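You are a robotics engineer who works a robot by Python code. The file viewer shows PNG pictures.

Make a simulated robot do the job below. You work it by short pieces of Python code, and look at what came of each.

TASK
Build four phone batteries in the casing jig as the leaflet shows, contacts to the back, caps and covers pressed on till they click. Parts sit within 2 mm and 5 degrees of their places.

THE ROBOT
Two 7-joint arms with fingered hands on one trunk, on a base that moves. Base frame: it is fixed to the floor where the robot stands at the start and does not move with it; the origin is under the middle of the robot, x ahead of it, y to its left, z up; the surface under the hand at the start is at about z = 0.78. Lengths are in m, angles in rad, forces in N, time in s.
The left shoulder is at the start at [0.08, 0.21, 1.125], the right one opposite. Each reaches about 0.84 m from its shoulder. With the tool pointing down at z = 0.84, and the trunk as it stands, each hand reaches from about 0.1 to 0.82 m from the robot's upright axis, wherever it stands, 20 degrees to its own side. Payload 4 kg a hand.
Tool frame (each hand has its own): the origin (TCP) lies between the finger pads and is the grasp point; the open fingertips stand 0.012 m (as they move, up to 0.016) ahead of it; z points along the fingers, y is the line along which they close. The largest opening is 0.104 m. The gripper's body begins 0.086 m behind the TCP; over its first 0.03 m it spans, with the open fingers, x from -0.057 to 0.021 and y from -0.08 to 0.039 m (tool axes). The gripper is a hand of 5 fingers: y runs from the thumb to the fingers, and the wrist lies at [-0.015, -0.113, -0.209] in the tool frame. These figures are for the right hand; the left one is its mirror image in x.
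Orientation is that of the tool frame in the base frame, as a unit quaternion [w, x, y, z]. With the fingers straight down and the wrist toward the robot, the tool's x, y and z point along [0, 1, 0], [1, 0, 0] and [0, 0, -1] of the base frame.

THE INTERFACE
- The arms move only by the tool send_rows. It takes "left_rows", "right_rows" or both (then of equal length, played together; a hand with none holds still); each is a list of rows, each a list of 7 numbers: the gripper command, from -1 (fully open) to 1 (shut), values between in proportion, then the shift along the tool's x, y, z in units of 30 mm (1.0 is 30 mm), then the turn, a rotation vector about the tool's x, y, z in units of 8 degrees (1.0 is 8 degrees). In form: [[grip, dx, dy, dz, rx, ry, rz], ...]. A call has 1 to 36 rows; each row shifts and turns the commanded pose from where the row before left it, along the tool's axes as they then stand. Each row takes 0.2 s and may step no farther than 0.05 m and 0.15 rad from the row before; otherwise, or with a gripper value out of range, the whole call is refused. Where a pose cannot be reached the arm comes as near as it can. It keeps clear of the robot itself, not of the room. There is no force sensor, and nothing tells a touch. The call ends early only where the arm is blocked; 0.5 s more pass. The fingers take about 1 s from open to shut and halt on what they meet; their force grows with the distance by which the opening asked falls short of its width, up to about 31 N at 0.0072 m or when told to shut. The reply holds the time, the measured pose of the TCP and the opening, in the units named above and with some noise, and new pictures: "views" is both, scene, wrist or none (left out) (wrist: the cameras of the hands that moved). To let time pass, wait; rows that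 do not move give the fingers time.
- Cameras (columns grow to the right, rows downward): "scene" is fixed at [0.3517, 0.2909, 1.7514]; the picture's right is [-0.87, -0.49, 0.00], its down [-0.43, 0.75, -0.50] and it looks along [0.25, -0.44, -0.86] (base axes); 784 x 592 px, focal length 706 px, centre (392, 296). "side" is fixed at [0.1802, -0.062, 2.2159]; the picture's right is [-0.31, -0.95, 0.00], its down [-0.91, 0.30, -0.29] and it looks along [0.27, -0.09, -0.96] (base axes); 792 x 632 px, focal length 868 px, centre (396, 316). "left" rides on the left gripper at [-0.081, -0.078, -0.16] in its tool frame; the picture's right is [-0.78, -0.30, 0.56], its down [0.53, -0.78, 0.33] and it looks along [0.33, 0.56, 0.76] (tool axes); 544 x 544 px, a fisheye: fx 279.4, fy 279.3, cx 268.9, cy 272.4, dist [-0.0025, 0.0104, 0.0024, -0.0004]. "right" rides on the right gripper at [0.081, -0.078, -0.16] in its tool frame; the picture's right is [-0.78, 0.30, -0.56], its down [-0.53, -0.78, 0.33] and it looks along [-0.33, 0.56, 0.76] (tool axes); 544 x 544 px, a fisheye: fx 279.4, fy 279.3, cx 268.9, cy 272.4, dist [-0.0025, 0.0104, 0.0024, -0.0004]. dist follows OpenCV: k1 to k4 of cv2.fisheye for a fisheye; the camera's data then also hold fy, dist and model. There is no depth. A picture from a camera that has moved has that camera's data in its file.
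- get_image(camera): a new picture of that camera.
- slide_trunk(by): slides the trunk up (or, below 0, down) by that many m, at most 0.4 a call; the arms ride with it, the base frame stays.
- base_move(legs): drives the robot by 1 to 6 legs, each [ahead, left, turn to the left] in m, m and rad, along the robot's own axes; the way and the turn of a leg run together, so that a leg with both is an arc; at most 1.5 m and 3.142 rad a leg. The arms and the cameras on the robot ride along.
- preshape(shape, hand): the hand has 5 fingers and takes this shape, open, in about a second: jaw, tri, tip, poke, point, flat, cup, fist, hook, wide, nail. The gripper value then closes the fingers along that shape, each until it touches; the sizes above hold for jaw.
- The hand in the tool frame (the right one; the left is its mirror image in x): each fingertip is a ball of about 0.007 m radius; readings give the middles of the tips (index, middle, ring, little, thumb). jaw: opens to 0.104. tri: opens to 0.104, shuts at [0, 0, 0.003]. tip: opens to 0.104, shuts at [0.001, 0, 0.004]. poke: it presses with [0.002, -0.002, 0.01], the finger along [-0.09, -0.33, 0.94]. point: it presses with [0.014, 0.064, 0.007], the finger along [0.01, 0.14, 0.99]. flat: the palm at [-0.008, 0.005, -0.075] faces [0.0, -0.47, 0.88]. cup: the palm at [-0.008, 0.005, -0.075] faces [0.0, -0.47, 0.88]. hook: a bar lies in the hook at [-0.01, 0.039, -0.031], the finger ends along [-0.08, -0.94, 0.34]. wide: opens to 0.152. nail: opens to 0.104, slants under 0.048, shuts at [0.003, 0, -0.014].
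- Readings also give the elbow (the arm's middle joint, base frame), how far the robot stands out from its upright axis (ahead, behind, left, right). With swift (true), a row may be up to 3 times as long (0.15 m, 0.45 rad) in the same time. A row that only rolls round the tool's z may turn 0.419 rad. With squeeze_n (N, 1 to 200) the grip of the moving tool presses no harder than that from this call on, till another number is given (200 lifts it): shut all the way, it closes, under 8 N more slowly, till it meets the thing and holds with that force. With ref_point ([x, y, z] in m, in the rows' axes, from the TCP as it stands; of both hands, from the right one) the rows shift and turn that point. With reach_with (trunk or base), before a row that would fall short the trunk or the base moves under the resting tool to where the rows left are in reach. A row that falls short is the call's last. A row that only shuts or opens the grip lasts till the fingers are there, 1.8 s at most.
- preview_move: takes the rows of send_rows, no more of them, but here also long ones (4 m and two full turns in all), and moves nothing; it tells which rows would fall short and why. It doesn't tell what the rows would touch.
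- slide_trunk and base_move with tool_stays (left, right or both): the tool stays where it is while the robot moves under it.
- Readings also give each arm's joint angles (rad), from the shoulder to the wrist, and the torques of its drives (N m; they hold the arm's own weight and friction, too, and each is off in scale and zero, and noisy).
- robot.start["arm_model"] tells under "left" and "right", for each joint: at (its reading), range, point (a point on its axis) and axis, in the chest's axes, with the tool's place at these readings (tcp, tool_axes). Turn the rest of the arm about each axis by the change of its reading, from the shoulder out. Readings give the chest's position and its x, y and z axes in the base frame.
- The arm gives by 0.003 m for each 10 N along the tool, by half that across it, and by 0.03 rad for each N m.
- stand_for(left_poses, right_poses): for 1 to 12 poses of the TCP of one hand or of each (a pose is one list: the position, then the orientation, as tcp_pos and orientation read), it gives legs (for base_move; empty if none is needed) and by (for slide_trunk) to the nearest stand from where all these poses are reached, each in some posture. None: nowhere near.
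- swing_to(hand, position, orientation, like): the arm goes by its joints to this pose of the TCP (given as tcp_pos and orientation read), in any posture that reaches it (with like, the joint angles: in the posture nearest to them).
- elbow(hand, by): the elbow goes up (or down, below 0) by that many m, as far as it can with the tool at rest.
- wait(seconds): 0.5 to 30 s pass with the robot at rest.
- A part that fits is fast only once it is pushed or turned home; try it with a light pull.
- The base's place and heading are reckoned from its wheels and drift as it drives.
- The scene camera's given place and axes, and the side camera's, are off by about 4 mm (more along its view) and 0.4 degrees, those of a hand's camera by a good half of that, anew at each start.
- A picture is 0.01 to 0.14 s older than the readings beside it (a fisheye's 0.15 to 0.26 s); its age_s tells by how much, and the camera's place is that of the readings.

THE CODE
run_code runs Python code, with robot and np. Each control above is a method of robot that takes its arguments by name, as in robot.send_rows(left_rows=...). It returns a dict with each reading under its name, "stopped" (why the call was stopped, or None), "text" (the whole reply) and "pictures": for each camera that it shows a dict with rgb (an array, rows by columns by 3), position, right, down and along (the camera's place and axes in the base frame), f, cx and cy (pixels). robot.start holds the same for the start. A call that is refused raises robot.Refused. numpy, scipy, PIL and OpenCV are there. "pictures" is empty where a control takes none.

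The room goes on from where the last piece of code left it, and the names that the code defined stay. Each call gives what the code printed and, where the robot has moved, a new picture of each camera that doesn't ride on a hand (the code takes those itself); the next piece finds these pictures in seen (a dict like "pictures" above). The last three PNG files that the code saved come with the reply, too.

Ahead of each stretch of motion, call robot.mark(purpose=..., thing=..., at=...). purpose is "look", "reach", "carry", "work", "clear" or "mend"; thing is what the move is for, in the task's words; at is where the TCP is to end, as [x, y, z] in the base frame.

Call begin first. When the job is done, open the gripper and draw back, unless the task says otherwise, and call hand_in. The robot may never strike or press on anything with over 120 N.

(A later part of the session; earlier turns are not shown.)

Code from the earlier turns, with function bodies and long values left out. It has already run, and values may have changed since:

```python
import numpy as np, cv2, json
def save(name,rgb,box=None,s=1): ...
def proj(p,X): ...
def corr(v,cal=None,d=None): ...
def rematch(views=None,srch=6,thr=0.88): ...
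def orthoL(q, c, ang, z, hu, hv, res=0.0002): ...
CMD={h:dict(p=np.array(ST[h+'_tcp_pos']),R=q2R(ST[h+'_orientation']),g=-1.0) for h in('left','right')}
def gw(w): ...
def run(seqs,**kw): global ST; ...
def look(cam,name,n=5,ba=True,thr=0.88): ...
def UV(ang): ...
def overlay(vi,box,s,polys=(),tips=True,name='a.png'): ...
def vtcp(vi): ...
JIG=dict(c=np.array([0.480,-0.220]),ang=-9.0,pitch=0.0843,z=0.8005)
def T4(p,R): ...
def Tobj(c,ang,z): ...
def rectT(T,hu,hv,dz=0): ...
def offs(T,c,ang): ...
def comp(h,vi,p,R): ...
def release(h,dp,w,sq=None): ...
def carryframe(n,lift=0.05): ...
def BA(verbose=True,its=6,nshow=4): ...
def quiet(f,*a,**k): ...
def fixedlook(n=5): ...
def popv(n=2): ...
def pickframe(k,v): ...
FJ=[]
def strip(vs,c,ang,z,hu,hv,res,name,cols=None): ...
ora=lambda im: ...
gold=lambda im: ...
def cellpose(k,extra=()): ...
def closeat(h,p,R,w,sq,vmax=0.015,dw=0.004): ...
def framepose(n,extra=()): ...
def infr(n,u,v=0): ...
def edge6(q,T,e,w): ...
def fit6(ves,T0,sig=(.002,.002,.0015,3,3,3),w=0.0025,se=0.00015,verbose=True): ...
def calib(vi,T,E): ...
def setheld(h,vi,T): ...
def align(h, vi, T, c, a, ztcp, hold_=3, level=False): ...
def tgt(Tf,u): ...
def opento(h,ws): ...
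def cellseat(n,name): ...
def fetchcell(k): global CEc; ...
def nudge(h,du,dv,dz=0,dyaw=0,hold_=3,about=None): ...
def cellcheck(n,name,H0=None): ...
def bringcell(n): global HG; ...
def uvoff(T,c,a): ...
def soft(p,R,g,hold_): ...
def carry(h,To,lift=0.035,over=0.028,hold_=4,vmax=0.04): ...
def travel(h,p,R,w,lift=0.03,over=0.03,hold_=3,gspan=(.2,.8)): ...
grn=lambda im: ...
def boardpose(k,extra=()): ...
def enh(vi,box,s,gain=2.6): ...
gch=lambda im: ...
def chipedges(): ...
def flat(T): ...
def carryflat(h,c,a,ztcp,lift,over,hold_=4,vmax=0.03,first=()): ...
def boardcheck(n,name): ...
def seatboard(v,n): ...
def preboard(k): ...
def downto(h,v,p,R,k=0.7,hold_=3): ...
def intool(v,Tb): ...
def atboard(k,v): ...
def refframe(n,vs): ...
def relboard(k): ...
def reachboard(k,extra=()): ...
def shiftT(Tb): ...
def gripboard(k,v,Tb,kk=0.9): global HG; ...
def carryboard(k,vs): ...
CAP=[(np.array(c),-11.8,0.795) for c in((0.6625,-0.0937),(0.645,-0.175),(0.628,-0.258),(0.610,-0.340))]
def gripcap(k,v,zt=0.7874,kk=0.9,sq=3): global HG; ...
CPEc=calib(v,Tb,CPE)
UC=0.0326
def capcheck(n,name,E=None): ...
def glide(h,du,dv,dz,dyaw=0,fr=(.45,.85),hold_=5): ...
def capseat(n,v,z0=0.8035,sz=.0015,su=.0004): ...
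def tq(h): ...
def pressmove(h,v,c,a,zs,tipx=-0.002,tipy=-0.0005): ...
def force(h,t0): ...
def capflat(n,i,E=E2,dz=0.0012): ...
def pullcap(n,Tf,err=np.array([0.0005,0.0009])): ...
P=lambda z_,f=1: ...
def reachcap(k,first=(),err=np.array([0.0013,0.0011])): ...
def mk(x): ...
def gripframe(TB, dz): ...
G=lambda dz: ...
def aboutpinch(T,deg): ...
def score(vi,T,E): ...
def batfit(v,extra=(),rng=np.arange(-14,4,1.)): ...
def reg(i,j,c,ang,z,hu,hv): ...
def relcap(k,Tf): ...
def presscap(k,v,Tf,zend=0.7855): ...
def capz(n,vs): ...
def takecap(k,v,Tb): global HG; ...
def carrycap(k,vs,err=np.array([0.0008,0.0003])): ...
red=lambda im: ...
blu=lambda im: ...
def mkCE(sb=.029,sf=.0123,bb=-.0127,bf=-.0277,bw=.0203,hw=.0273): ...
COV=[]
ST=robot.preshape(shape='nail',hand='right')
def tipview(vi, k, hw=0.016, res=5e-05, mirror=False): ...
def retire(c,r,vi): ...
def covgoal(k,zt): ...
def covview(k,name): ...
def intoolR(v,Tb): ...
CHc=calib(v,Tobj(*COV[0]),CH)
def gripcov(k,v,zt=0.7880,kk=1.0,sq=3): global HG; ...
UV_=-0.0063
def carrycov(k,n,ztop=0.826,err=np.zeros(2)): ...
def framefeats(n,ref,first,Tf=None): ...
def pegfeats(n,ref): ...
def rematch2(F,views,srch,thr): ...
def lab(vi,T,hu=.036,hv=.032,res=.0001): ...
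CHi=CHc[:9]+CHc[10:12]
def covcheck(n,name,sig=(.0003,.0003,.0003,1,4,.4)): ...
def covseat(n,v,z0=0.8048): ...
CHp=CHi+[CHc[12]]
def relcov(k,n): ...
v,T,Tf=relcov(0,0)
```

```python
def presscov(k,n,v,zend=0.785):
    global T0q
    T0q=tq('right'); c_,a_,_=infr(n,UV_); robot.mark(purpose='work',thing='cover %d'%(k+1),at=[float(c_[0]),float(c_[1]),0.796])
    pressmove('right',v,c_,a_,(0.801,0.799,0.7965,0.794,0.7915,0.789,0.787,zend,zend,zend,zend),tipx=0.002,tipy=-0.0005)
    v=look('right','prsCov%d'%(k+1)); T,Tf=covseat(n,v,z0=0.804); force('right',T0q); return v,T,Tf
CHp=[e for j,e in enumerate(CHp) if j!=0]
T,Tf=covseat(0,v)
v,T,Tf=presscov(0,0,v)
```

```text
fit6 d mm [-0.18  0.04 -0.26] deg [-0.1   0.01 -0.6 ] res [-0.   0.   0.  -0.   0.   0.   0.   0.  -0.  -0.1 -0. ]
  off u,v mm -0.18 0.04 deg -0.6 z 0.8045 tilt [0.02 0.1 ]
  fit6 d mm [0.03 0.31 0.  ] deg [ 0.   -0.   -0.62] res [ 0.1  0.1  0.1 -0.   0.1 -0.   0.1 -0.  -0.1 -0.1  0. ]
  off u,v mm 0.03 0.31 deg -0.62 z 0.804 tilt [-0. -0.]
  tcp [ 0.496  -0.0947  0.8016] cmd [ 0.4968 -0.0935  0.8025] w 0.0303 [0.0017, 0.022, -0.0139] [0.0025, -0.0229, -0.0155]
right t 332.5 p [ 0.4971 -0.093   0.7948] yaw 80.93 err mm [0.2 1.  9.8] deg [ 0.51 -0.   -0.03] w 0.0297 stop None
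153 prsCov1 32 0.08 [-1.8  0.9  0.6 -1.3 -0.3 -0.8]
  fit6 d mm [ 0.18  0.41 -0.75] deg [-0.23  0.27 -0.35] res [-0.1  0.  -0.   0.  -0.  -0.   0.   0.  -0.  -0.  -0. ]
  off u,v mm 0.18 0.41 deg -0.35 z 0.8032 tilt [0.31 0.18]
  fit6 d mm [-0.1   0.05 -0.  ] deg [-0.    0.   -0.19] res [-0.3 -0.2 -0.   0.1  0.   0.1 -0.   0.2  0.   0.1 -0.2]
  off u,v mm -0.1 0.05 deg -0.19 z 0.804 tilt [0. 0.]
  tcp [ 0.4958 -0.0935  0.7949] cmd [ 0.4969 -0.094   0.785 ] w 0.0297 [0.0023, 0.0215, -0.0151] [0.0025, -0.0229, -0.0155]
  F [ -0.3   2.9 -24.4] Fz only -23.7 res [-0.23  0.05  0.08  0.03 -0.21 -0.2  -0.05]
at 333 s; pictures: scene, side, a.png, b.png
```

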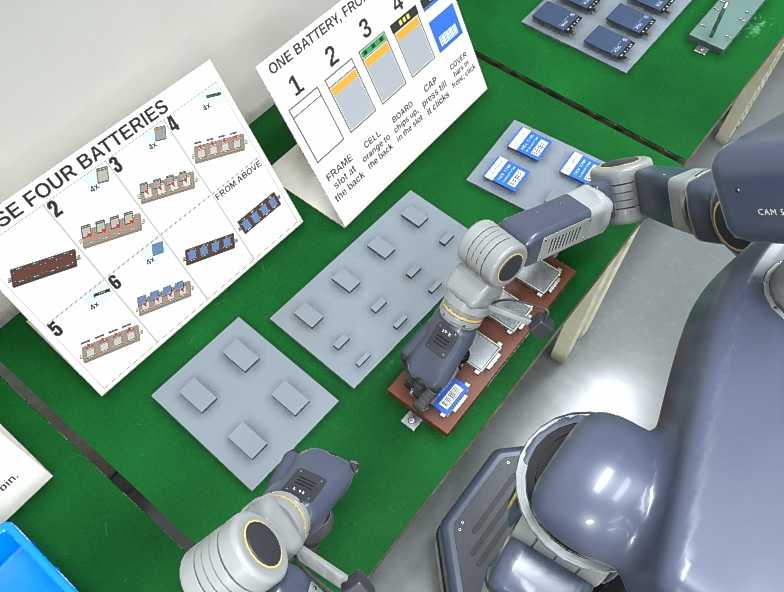

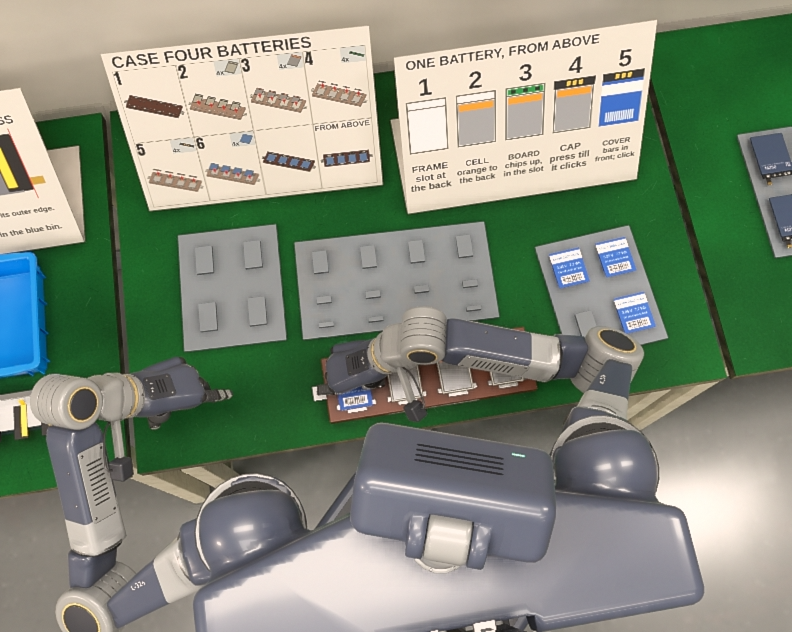

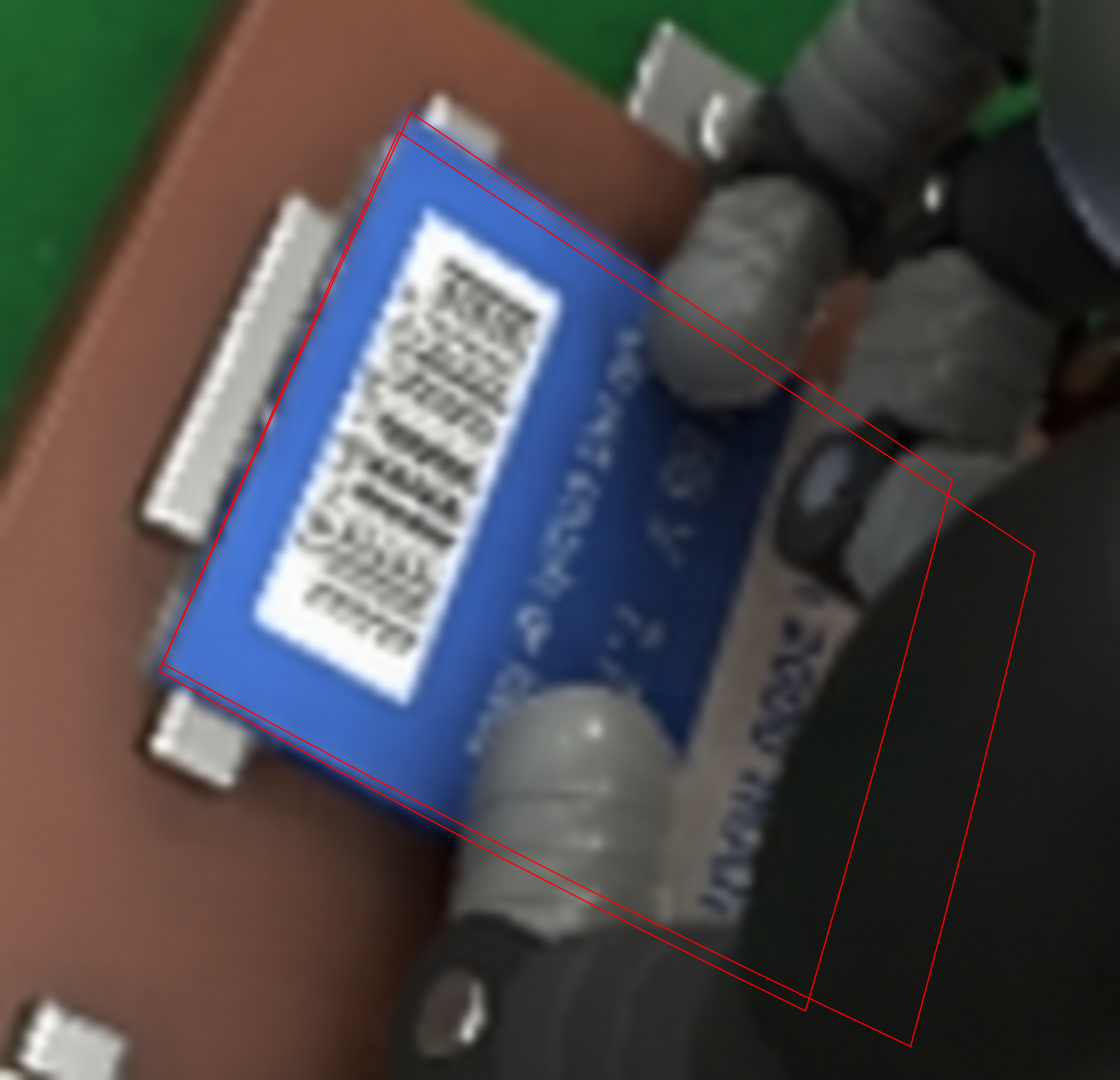

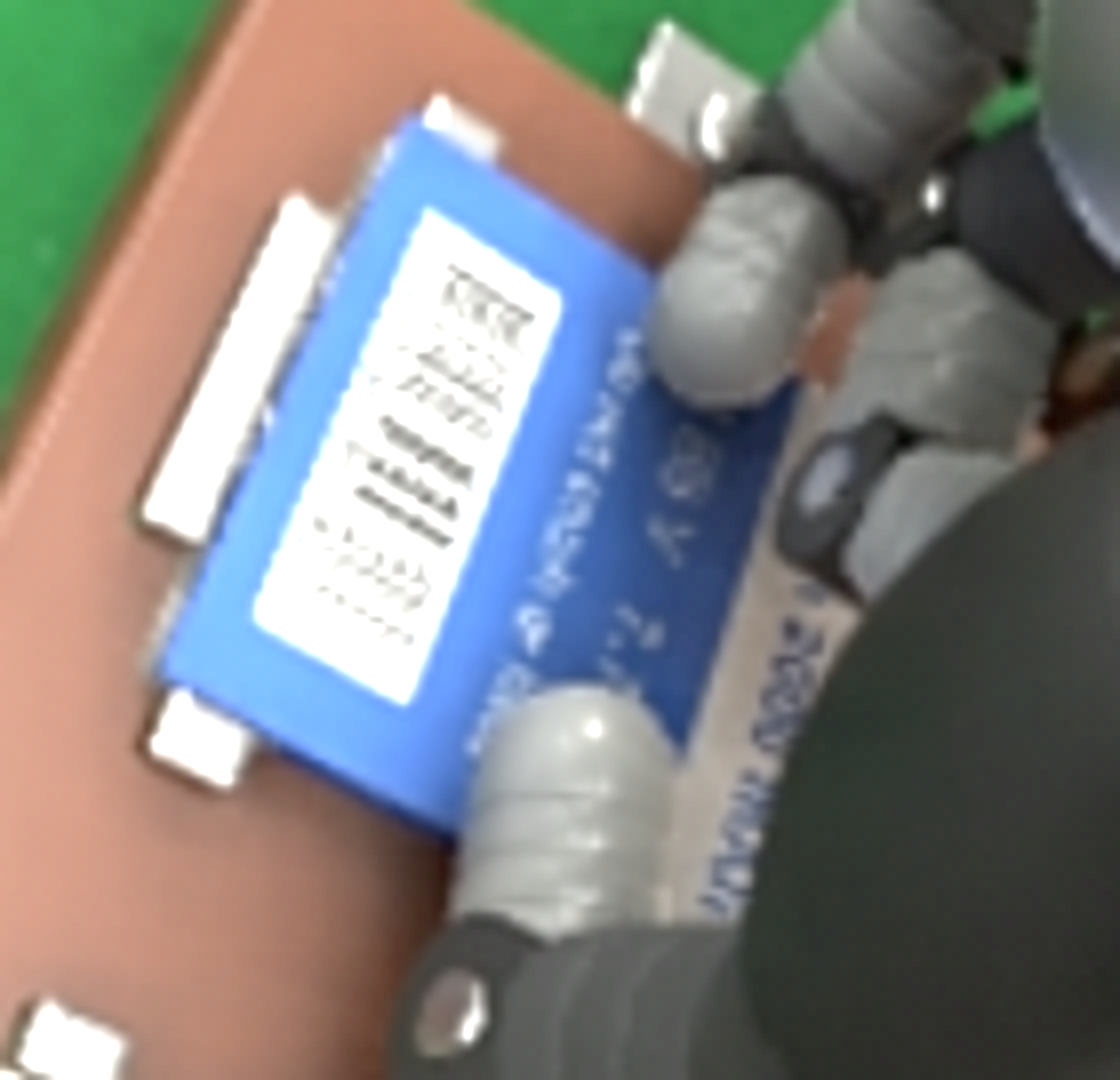

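```python
for i in (151,152,153):
    T_=fit6([(i,CHp)],Tobj(*infr(0,UV_)[:2],0.804),sig=(.002,.002,.003,.01,.01,1),se=0.0001); offs(T_,*infr(0,UV_)[:2])
vl=look('left','parkL',n=8); vs_=fixedlook(8); rematch(vs_,4,0.85); BA(1,its=4,nshow=3)
ims=[orthoL(corr(i),*infr(0,UV_)[:2],0.8035,0.055,0.04,0.00016) for i in (152,153,vl,vs_[0],vs_[1])]
ims=[x.copy() for x in ims]
for x in ims: cv2.rectangle(x,(250-171,344-201),(250+171,344+201),(255,0,0),1)
save('a.png',np.hstack(ims[:2])); save('b.png',np.hstack(ims[2:]))
```

```text
fit6 d mm [-0.18 -0.3   0.92] deg [ 0.    0.   -0.73] res [-0.1 -0.   0.   0.   0.   0.   0.  -0.1 -0.  -0.   0.1]
  off u,v mm -0.18 -0.3 deg -0.73 z 0.8049 tilt [ 0. -0.]
  fit6 d mm [-0.13  0.04  0.47] deg [-0.  -0.  -0.6] res [-0.   0.   0.  -0.   0.1  0.   0.   0.  -0.  -0.1 -0. ]
  off u,v mm -0.13 0.04 deg -0.6 z 0.8045 tilt [-0.  0.]
  fit6 d mm [ 0.33  0.63 -1.09] deg [-0.    0.   -0.29] res [-0.   0.   0.   0.1  0.1  0.   0.1 -0.  -0.  -0.  -0. ]
  off u,v mm 0.33 0.63 deg -0.29 z 0.8029 tilt [0. 0.]
154 parkL 124 0.1 [-0.2  0.6  0.6 -0.3 -0.2 -0.1]
154 parkL 124 0.1 [-0.2  0.6  0.6 -0.2 -0.2 -0. ]
155 s 175 0.07 [ 0.  0.  0.  0. -0.  0.]
156 s 195 0.07 [-0.  0.  0.  0.  0.  0.]
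at 340 s; pictures: a.png, b.png
```

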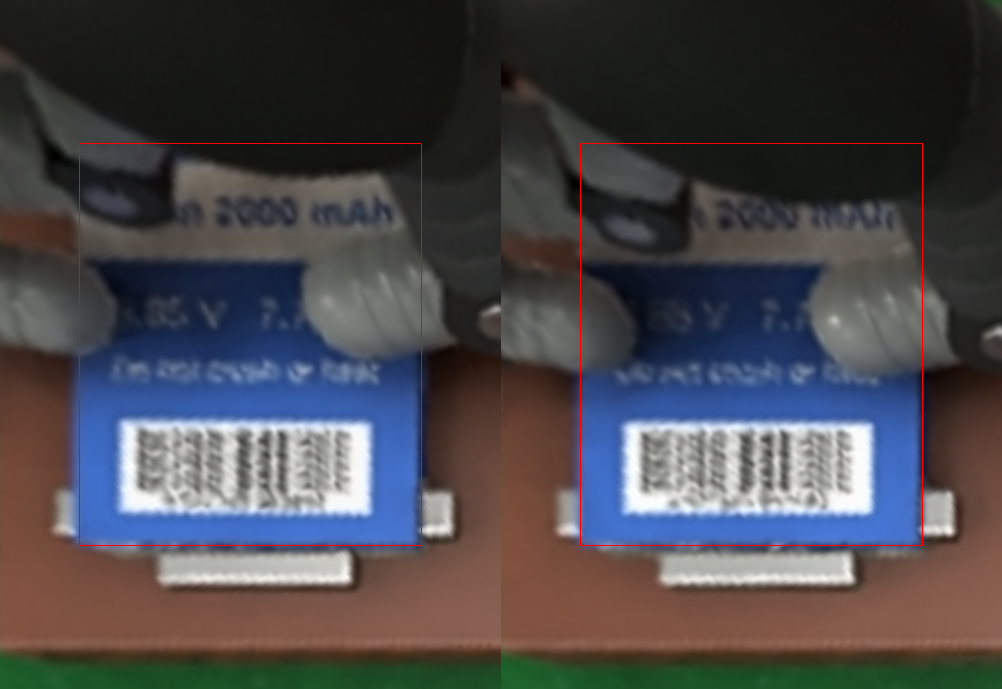

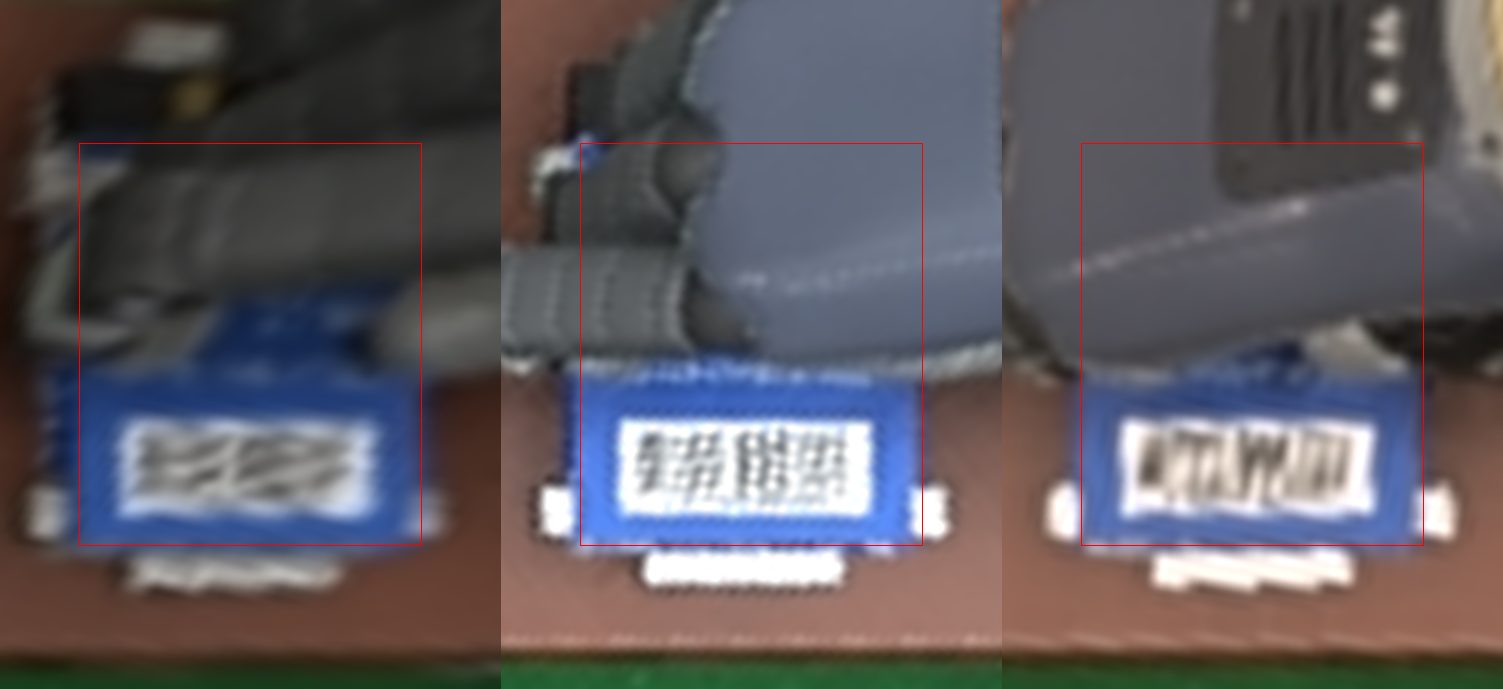

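```python
BB=CHc[3:9]
def covstereo(n,vs,E=BB,z0=0.8037):
    T_=fit6([(i,E) for i in vs],Tobj(*infr(n,UV_)[:2],z0),sig=(.002,.002,.003,.01,.01,1),se=0.0001); offs(T_,*infr(n,UV_)[:2]); return T_
for vs in [(153,154),(153,155),(153,154,155,156),(154,156)]: covstereo(0,vs)
# same kind of check on the caps, for the height scale
for n in (1,2,3):
    for vs in [(153,155),(153,154)]:
        T_=fit6([(i,CPEc) for i in vs],Tobj(*FJ[n])@T4([UC,0,.0012],np.eye(3)),sig=(.002,.002,.003,.01,.01,.5),se=0.0001,verbose=False); offs(T_,*infr(n,UC)[:2])
    break
print(CAP, [np.round(c[2],4) for c in COV])
```

```text
fit6 d mm [ 0.18  0.47 -0.39] deg [-0.    0.   -0.16] res [-0.1  0.   0.   0.  -0.   0.1  0.1 -0.2  0.6 -0.2  0.1 -0.2]
  off u,v mm 0.18 0.47 deg -0.16 z 0.8033 tilt [0. 0.]
  fit6 d mm [ 0.28  0.6  -0.68] deg [-0.   -0.   -0.23] res [-0.   0.   0.   0.  -0.   0.   0.1 -0.2  0.1 -0.2  0.4 -0.2]
  off u,v mm 0.28 0.6 deg -0.23 z 0.803 tilt [0. 0.]
  fit6 d mm [ 0.24  0.52 -0.5 ] deg [-0.   -0.   -0.28] res [-0.   0.  -0.  -0.  -0.   0.   0.2 -0.2  0.6 -0.2 -0.1 -0.4  0.2 -0.2  0.1 -0.2  0.5 -0.1  0.3 -0.1  0.3 -0.   0.2  0.1]
  off u,v mm 0.24 0.52 deg -0.28 z 0.8032 tilt [-0.  0.]
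  fit6 d mm [ 0.23  0.6  -0.11] deg [-0.   -0.   -0.46] res [ 0.  -0.3  0.4 -0.4  0.1 -0.1  0.2 -0.2  0.2 -0.1  0.  -0. ]
  off u,v mm 0.23 0.6 deg -0.46 z 0.8036 tilt [-0.  0.]
  off u,v mm 1.11 -0.12 deg 0.0 z 0.8025 tilt [0. 0.]
  off u,v mm 1.11 -0.12 deg 0.0 z 0.8025 tilt [0. 0.]
[(array([ 0.66224422, -0.09365917]), -11.62, 0.79575), (array([ 0.64510435, -0.17669997]), -11.62, 0.79575), (array([ 0.62792331, -0.25982607]), np.float64(-11.5904976565914), 0.79575), (array([ 0.61066881, -0.34310594]), np.float64(-11.492482587499863), 0.79575)] [np.float64(0.7961), np.float64(0.7961), np.float64(0.7962), np.float64(0.796)]
at 340 s; pictures: none, as the robot has not moved
```

```python
def upcov(k,n,z=0.818):
    c=CMD['right']; p=c['p'].copy(); R=c['R']; g=c['g']
    robot.mark(purpose='clear',thing='cover %d'%(k+1),at=[float(p[0]),float(p[1]),z])
    run({'right':[(np.r_[p[:2],z_],R,g) for z_ in (0.792,0.799,0.806,0.813,z,z,z)]})
    v=look('right','upCov%d'%(k+1)); vl=look('left','parkL',n=6)
    T_=fit6([(v,CHp)],Tobj(*infr(n,UV_)[:2],0.804),sig=(.002,.002,.003,.01,.01,1),se=0.0001); offs(T_,*infr(n,UV_)[:2])
    T_=covstereo(n,(v,vl)); overlay(v,(180,240,340,395),7,[rectT(T_,.0322,.0273)],tips=False); return v,T_
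v,T=upcov(0,0)
im=orthoL(corr(v),*infr(0,UV_)[:2],0.8035,0.055,0.04,0.0001); save('b.png',(255*np.clip(im/255*1.5,0,1)**.8).astype(np.uint8))
```

```text
right t 341.5 p [ 0.4941 -0.0935  0.8172] yaw 81.05 err mm [-2.8  0.5 -0.8] deg [-0.07  0.39  0.1 ] w 0.0303 stop None
157 upCov1 34 0.11 [-2.6  2.9 -0.7 -0.5  0.6 -0.3]
158 parkL 121 0.09 [ 1.1  2.6  1.8 -0.4 -0.7 -0.4]
  fit6 d mm [ 0.22  0.75 -0.81] deg [-0.    0.   -0.52] res [-0.1  0.   0.1 -0.   0.1 -0.   0.   0.  -0.1 -0.1 -0. ]
  off u,v mm 0.22 0.75 deg -0.52 z 0.8032 tilt [0. 0.]
  fit6 d mm [ 0.12  0.6  -0.09] deg [-0.   -0.   -0.38] res [-0.  -0.   0.1 -0.  -0.   0.   0.4 -0.1  0.8 -0.1  0.2 -0.2]
  off u,v mm 0.12 0.6 deg -0.38 z 0.8036 tilt [-0.  0.]
at 345 s; pictures: scene, side, a.png, b.png
```

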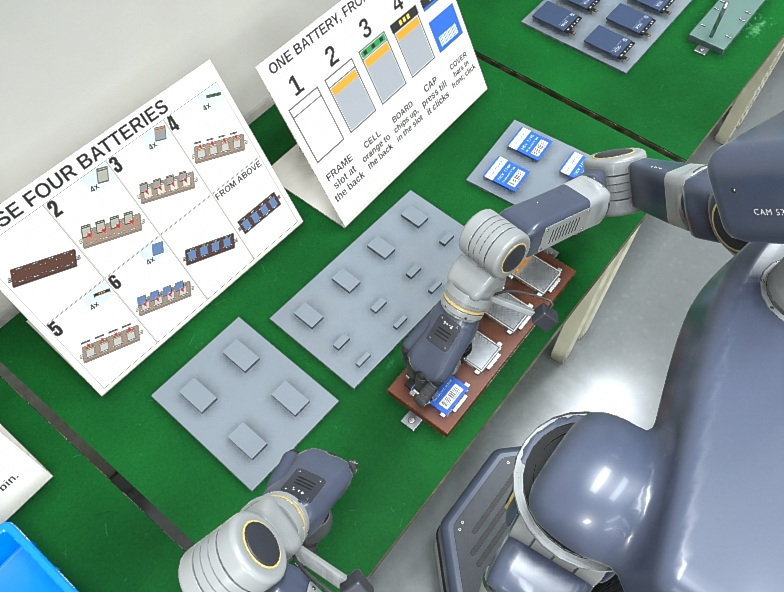

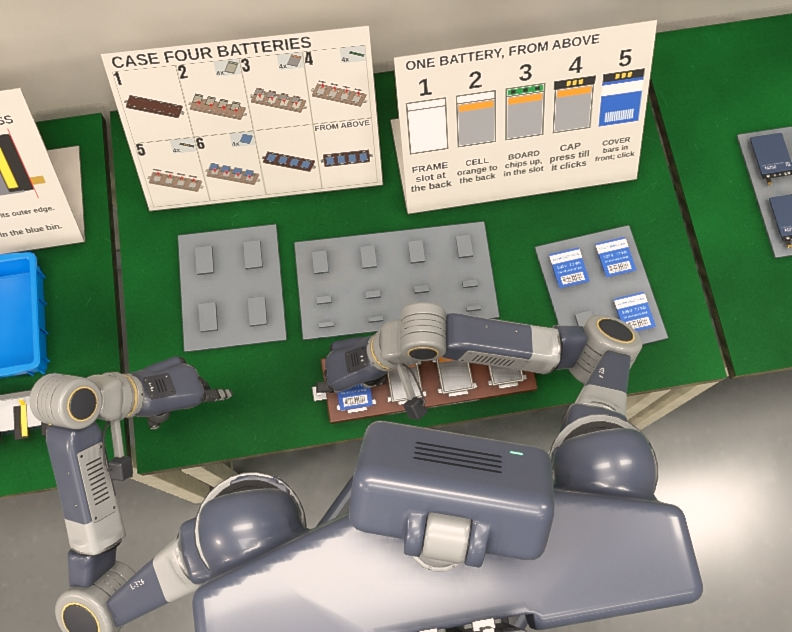

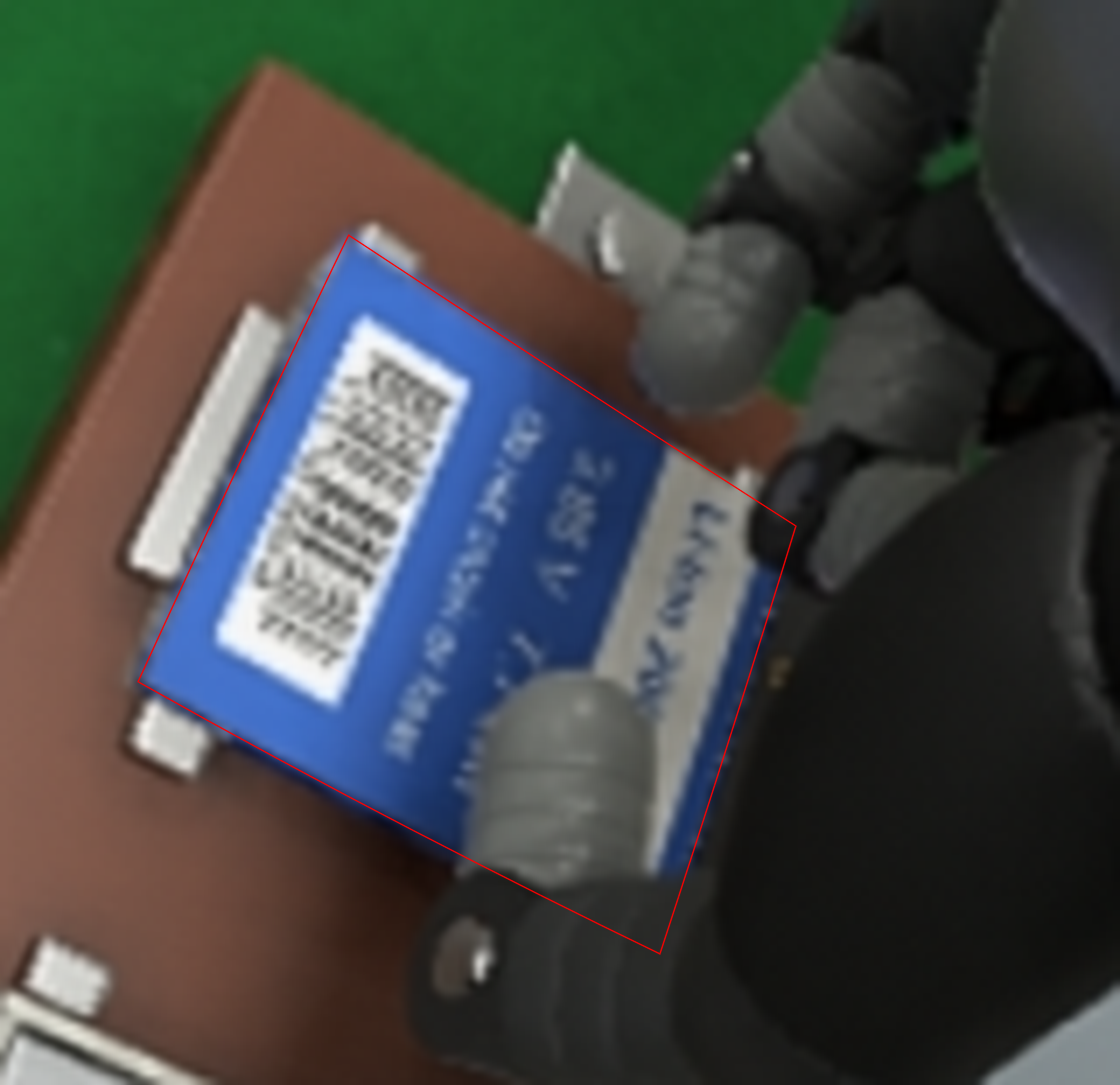

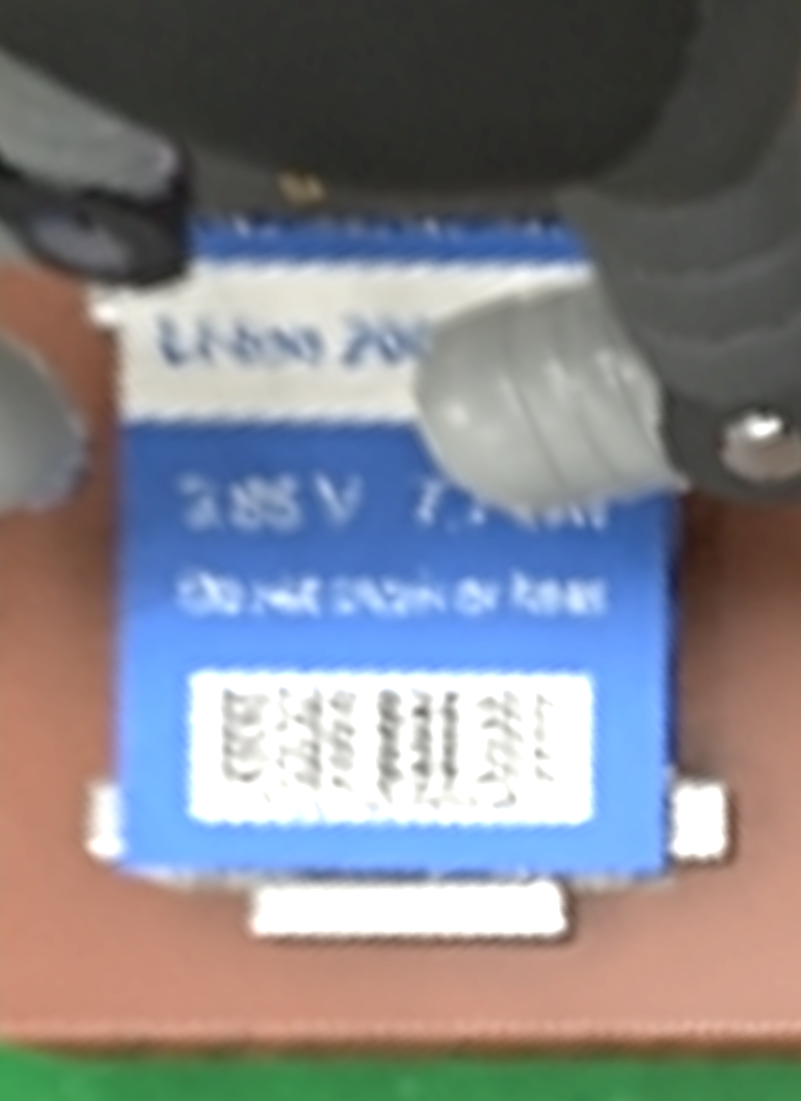

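```python
print(vtcp(v)[0],CMD['right']['p'])
COVT=T.copy()
save('a.png',enh(158,(200,200,330,330),8,1.4)); print(proj(corr(158),T[:3,3]))
```

```text
[ 0.494353   -0.09467591  0.81706994] [ 0.49688809 -0.09398843  0.818     ]
[288.26317635 178.29166003]
at 345 s; pictures: a.png
```

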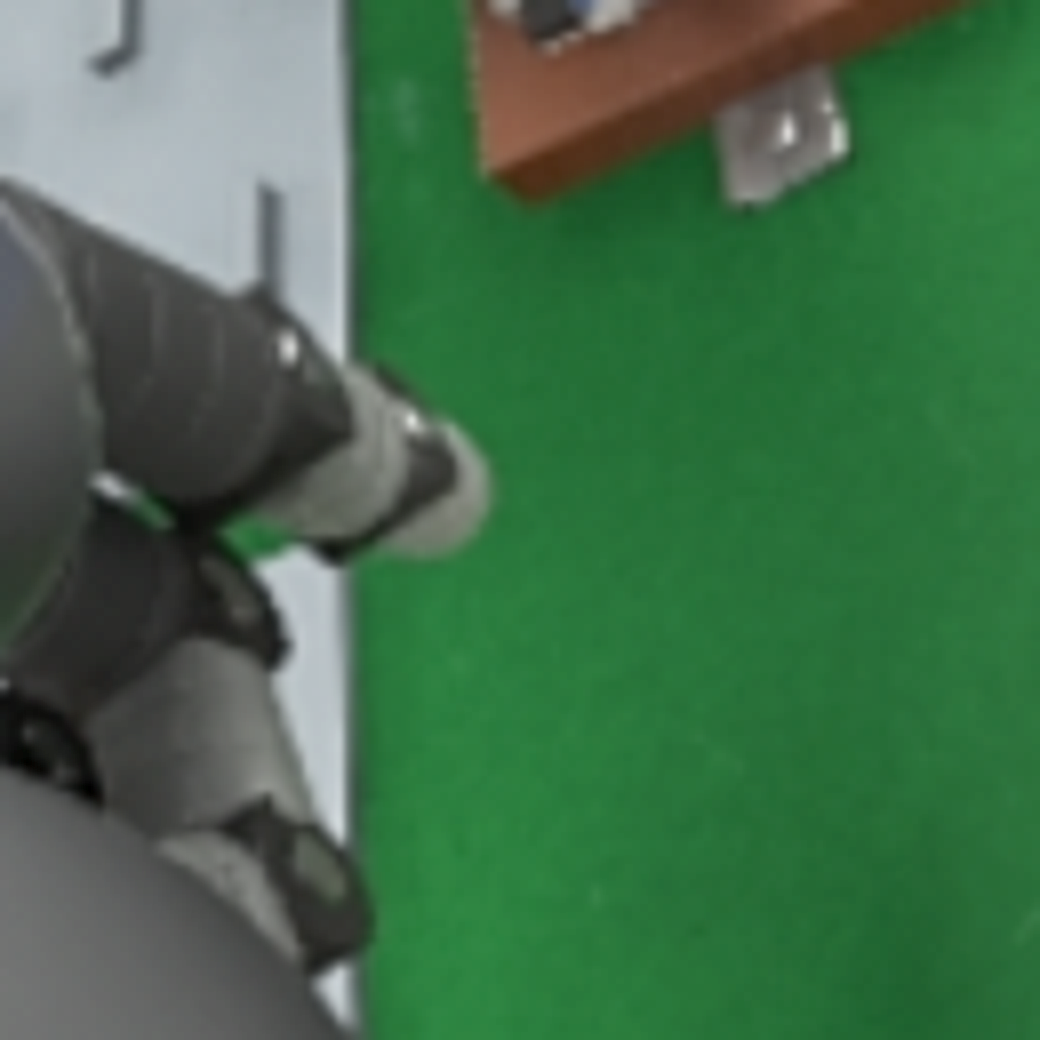

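```python
C=CMD['right']; R=C['R']; q_=np.array([0.4950,-0.0936]); P_=lambda z_: np.r_[q_,z_]
robot.mark(purpose='work',thing='cover 1',at=[0.4943,-0.0948,0.799])
seq=[(P_(0.815),R,gw(.04)),(P_(0.812),R,gw(.05)),(P_(0.809),R,gw(.0595)),(P_(0.806),R,gw(.0595)),(P_(0.803),R,gw(.0595)),(P_(0.801),R,gw(.0595)),(P_(0.7995),R,gw(.0595))]
run({'right':seq+[seq[-1]]*2},squeeze_n=200)
v=look('right','prePull'); intoolR(v,COVT); print(ST['right_fingertips'][0],ST['right_fingertips'][4])
overlay(v,(190,250,330,385),8,[rectT(COVT,.0322,.0273)])
```

```text
right t 346.7 p [ 0.4928 -0.0927  0.7992] yaw 81.03 err mm [-2.2  0.9 -0.3] deg [0.06 0.25 0.07] w 0.059 stop None
159 prePull 30 0.12 [-2.5  0.4  0.6 -0.8  0.5 -0.2]
  in tool mm [-1.85 -0.64 -4.95] yaw -0.37 tcp [ 0.4925 -0.0939  0.7987] w 0.059
[0.0, 0.0357, -0.0048] [0.0005, -0.0367, -0.0074]
at 347 s; pictures: scene, side, a.png
```

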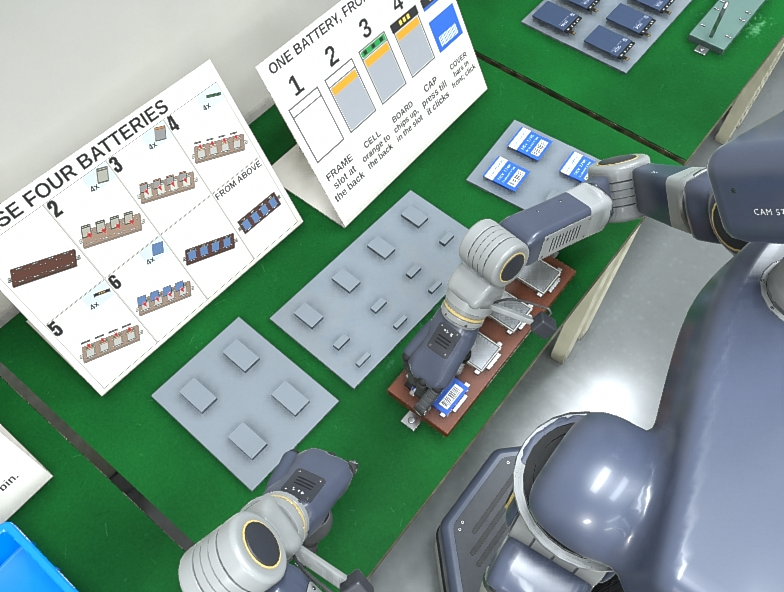

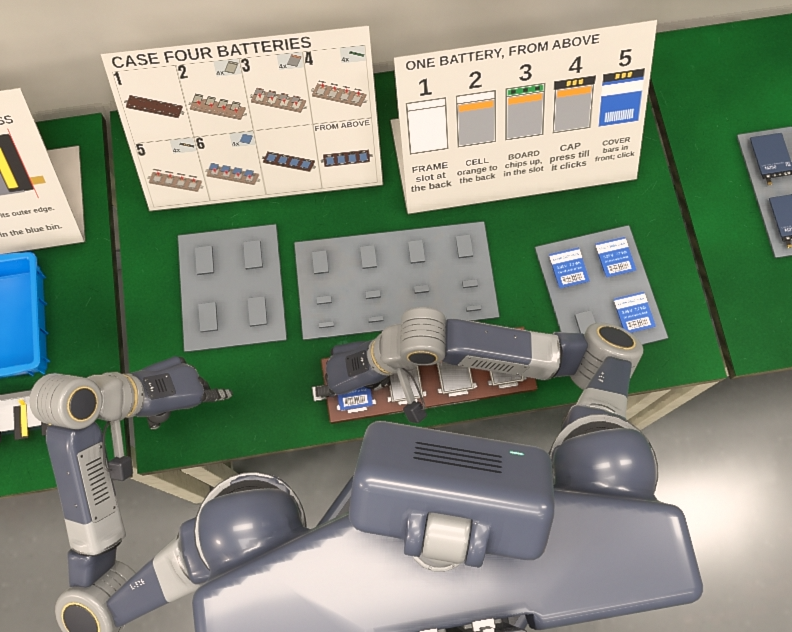

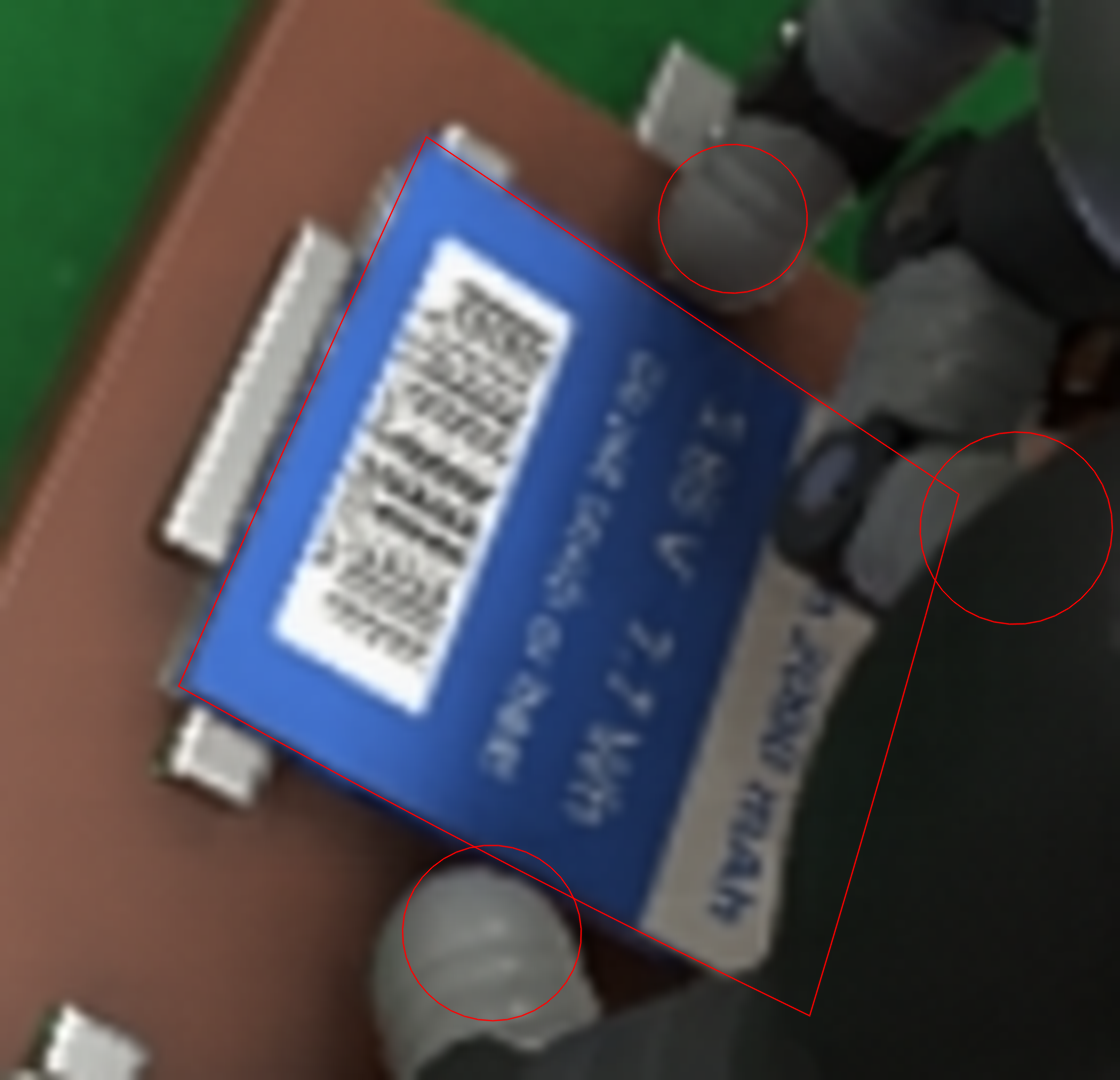

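```python
vl0=look('left','parkL',n=6)
q_=np.array([0.4965,-0.0942])
seq=[(P_(0.7978),R,gw(.0595)),(P_(0.7965),R,gw(.056)),(P_(0.7963),R,gw(.0525))]+[(P_(0.7963),R,gw(.047))]*4+[(P_(0.7976),R,gw(.047))]+[(P_(0.799),R,gw(.047))]*3
run({'right':seq},squeeze_n=5)
v=look('right','pull'); vl=look('left','parkL',n=6)
T=fit6([(v,CHi),(vl,BB)],COVT@T4([0,0,.002],np.eye(3)),sig=(.001,.001,.003,2,4,1),se=0.0001); intoolR(v,T); offs(T,*infr(0,UV_)[:2])
save('a.png',np.hstack([enh(i,(190,250,270,365),9,1.5) for i in (159,v)]))
save('b.png',np.hstack([enh(i,(245,150,325,215),11,1.8) for i in (vl0,vl)]))
```

```text
160 parkL 124 0.09 [ 1.1  2.5  1.8 -0.3 -0.7 -0.3]
right t 354.8 p [ 0.4971 -0.0935  0.799 ] yaw 81.05 err mm [ 0.6  0.7 -0. ] deg [-0.11  0.26  0.09] w 0.0544 stop None
161 pull 32 0.1 [-1.6  1.2  0.9 -2.1  0.5 -0.8]
162 parkL 125 0.09 [ 1.2  2.6  1.8 -0.4 -0.6 -0.3]
  fit6 d mm [ 0.48 -0.92 -2.11] deg [-0.58  0.26 -0.05] res [-0.  -0.   0.  -0.  -0.   0.1  0.   0.  -0.  -0.  -0.   0.7  0.   0.6 -0.1  0.1 -0.1]
  in tool mm [ 0.69 -1.   -5.24] yaw -0.43 tcp [ 0.4954 -0.0949  0.7983] w 0.0544
  off u,v mm 0.6 -0.32 deg -0.43 z 0.8035 tilt [0.35 0.52]
at 358 s; pictures: scene, side, a.png, b.png
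```

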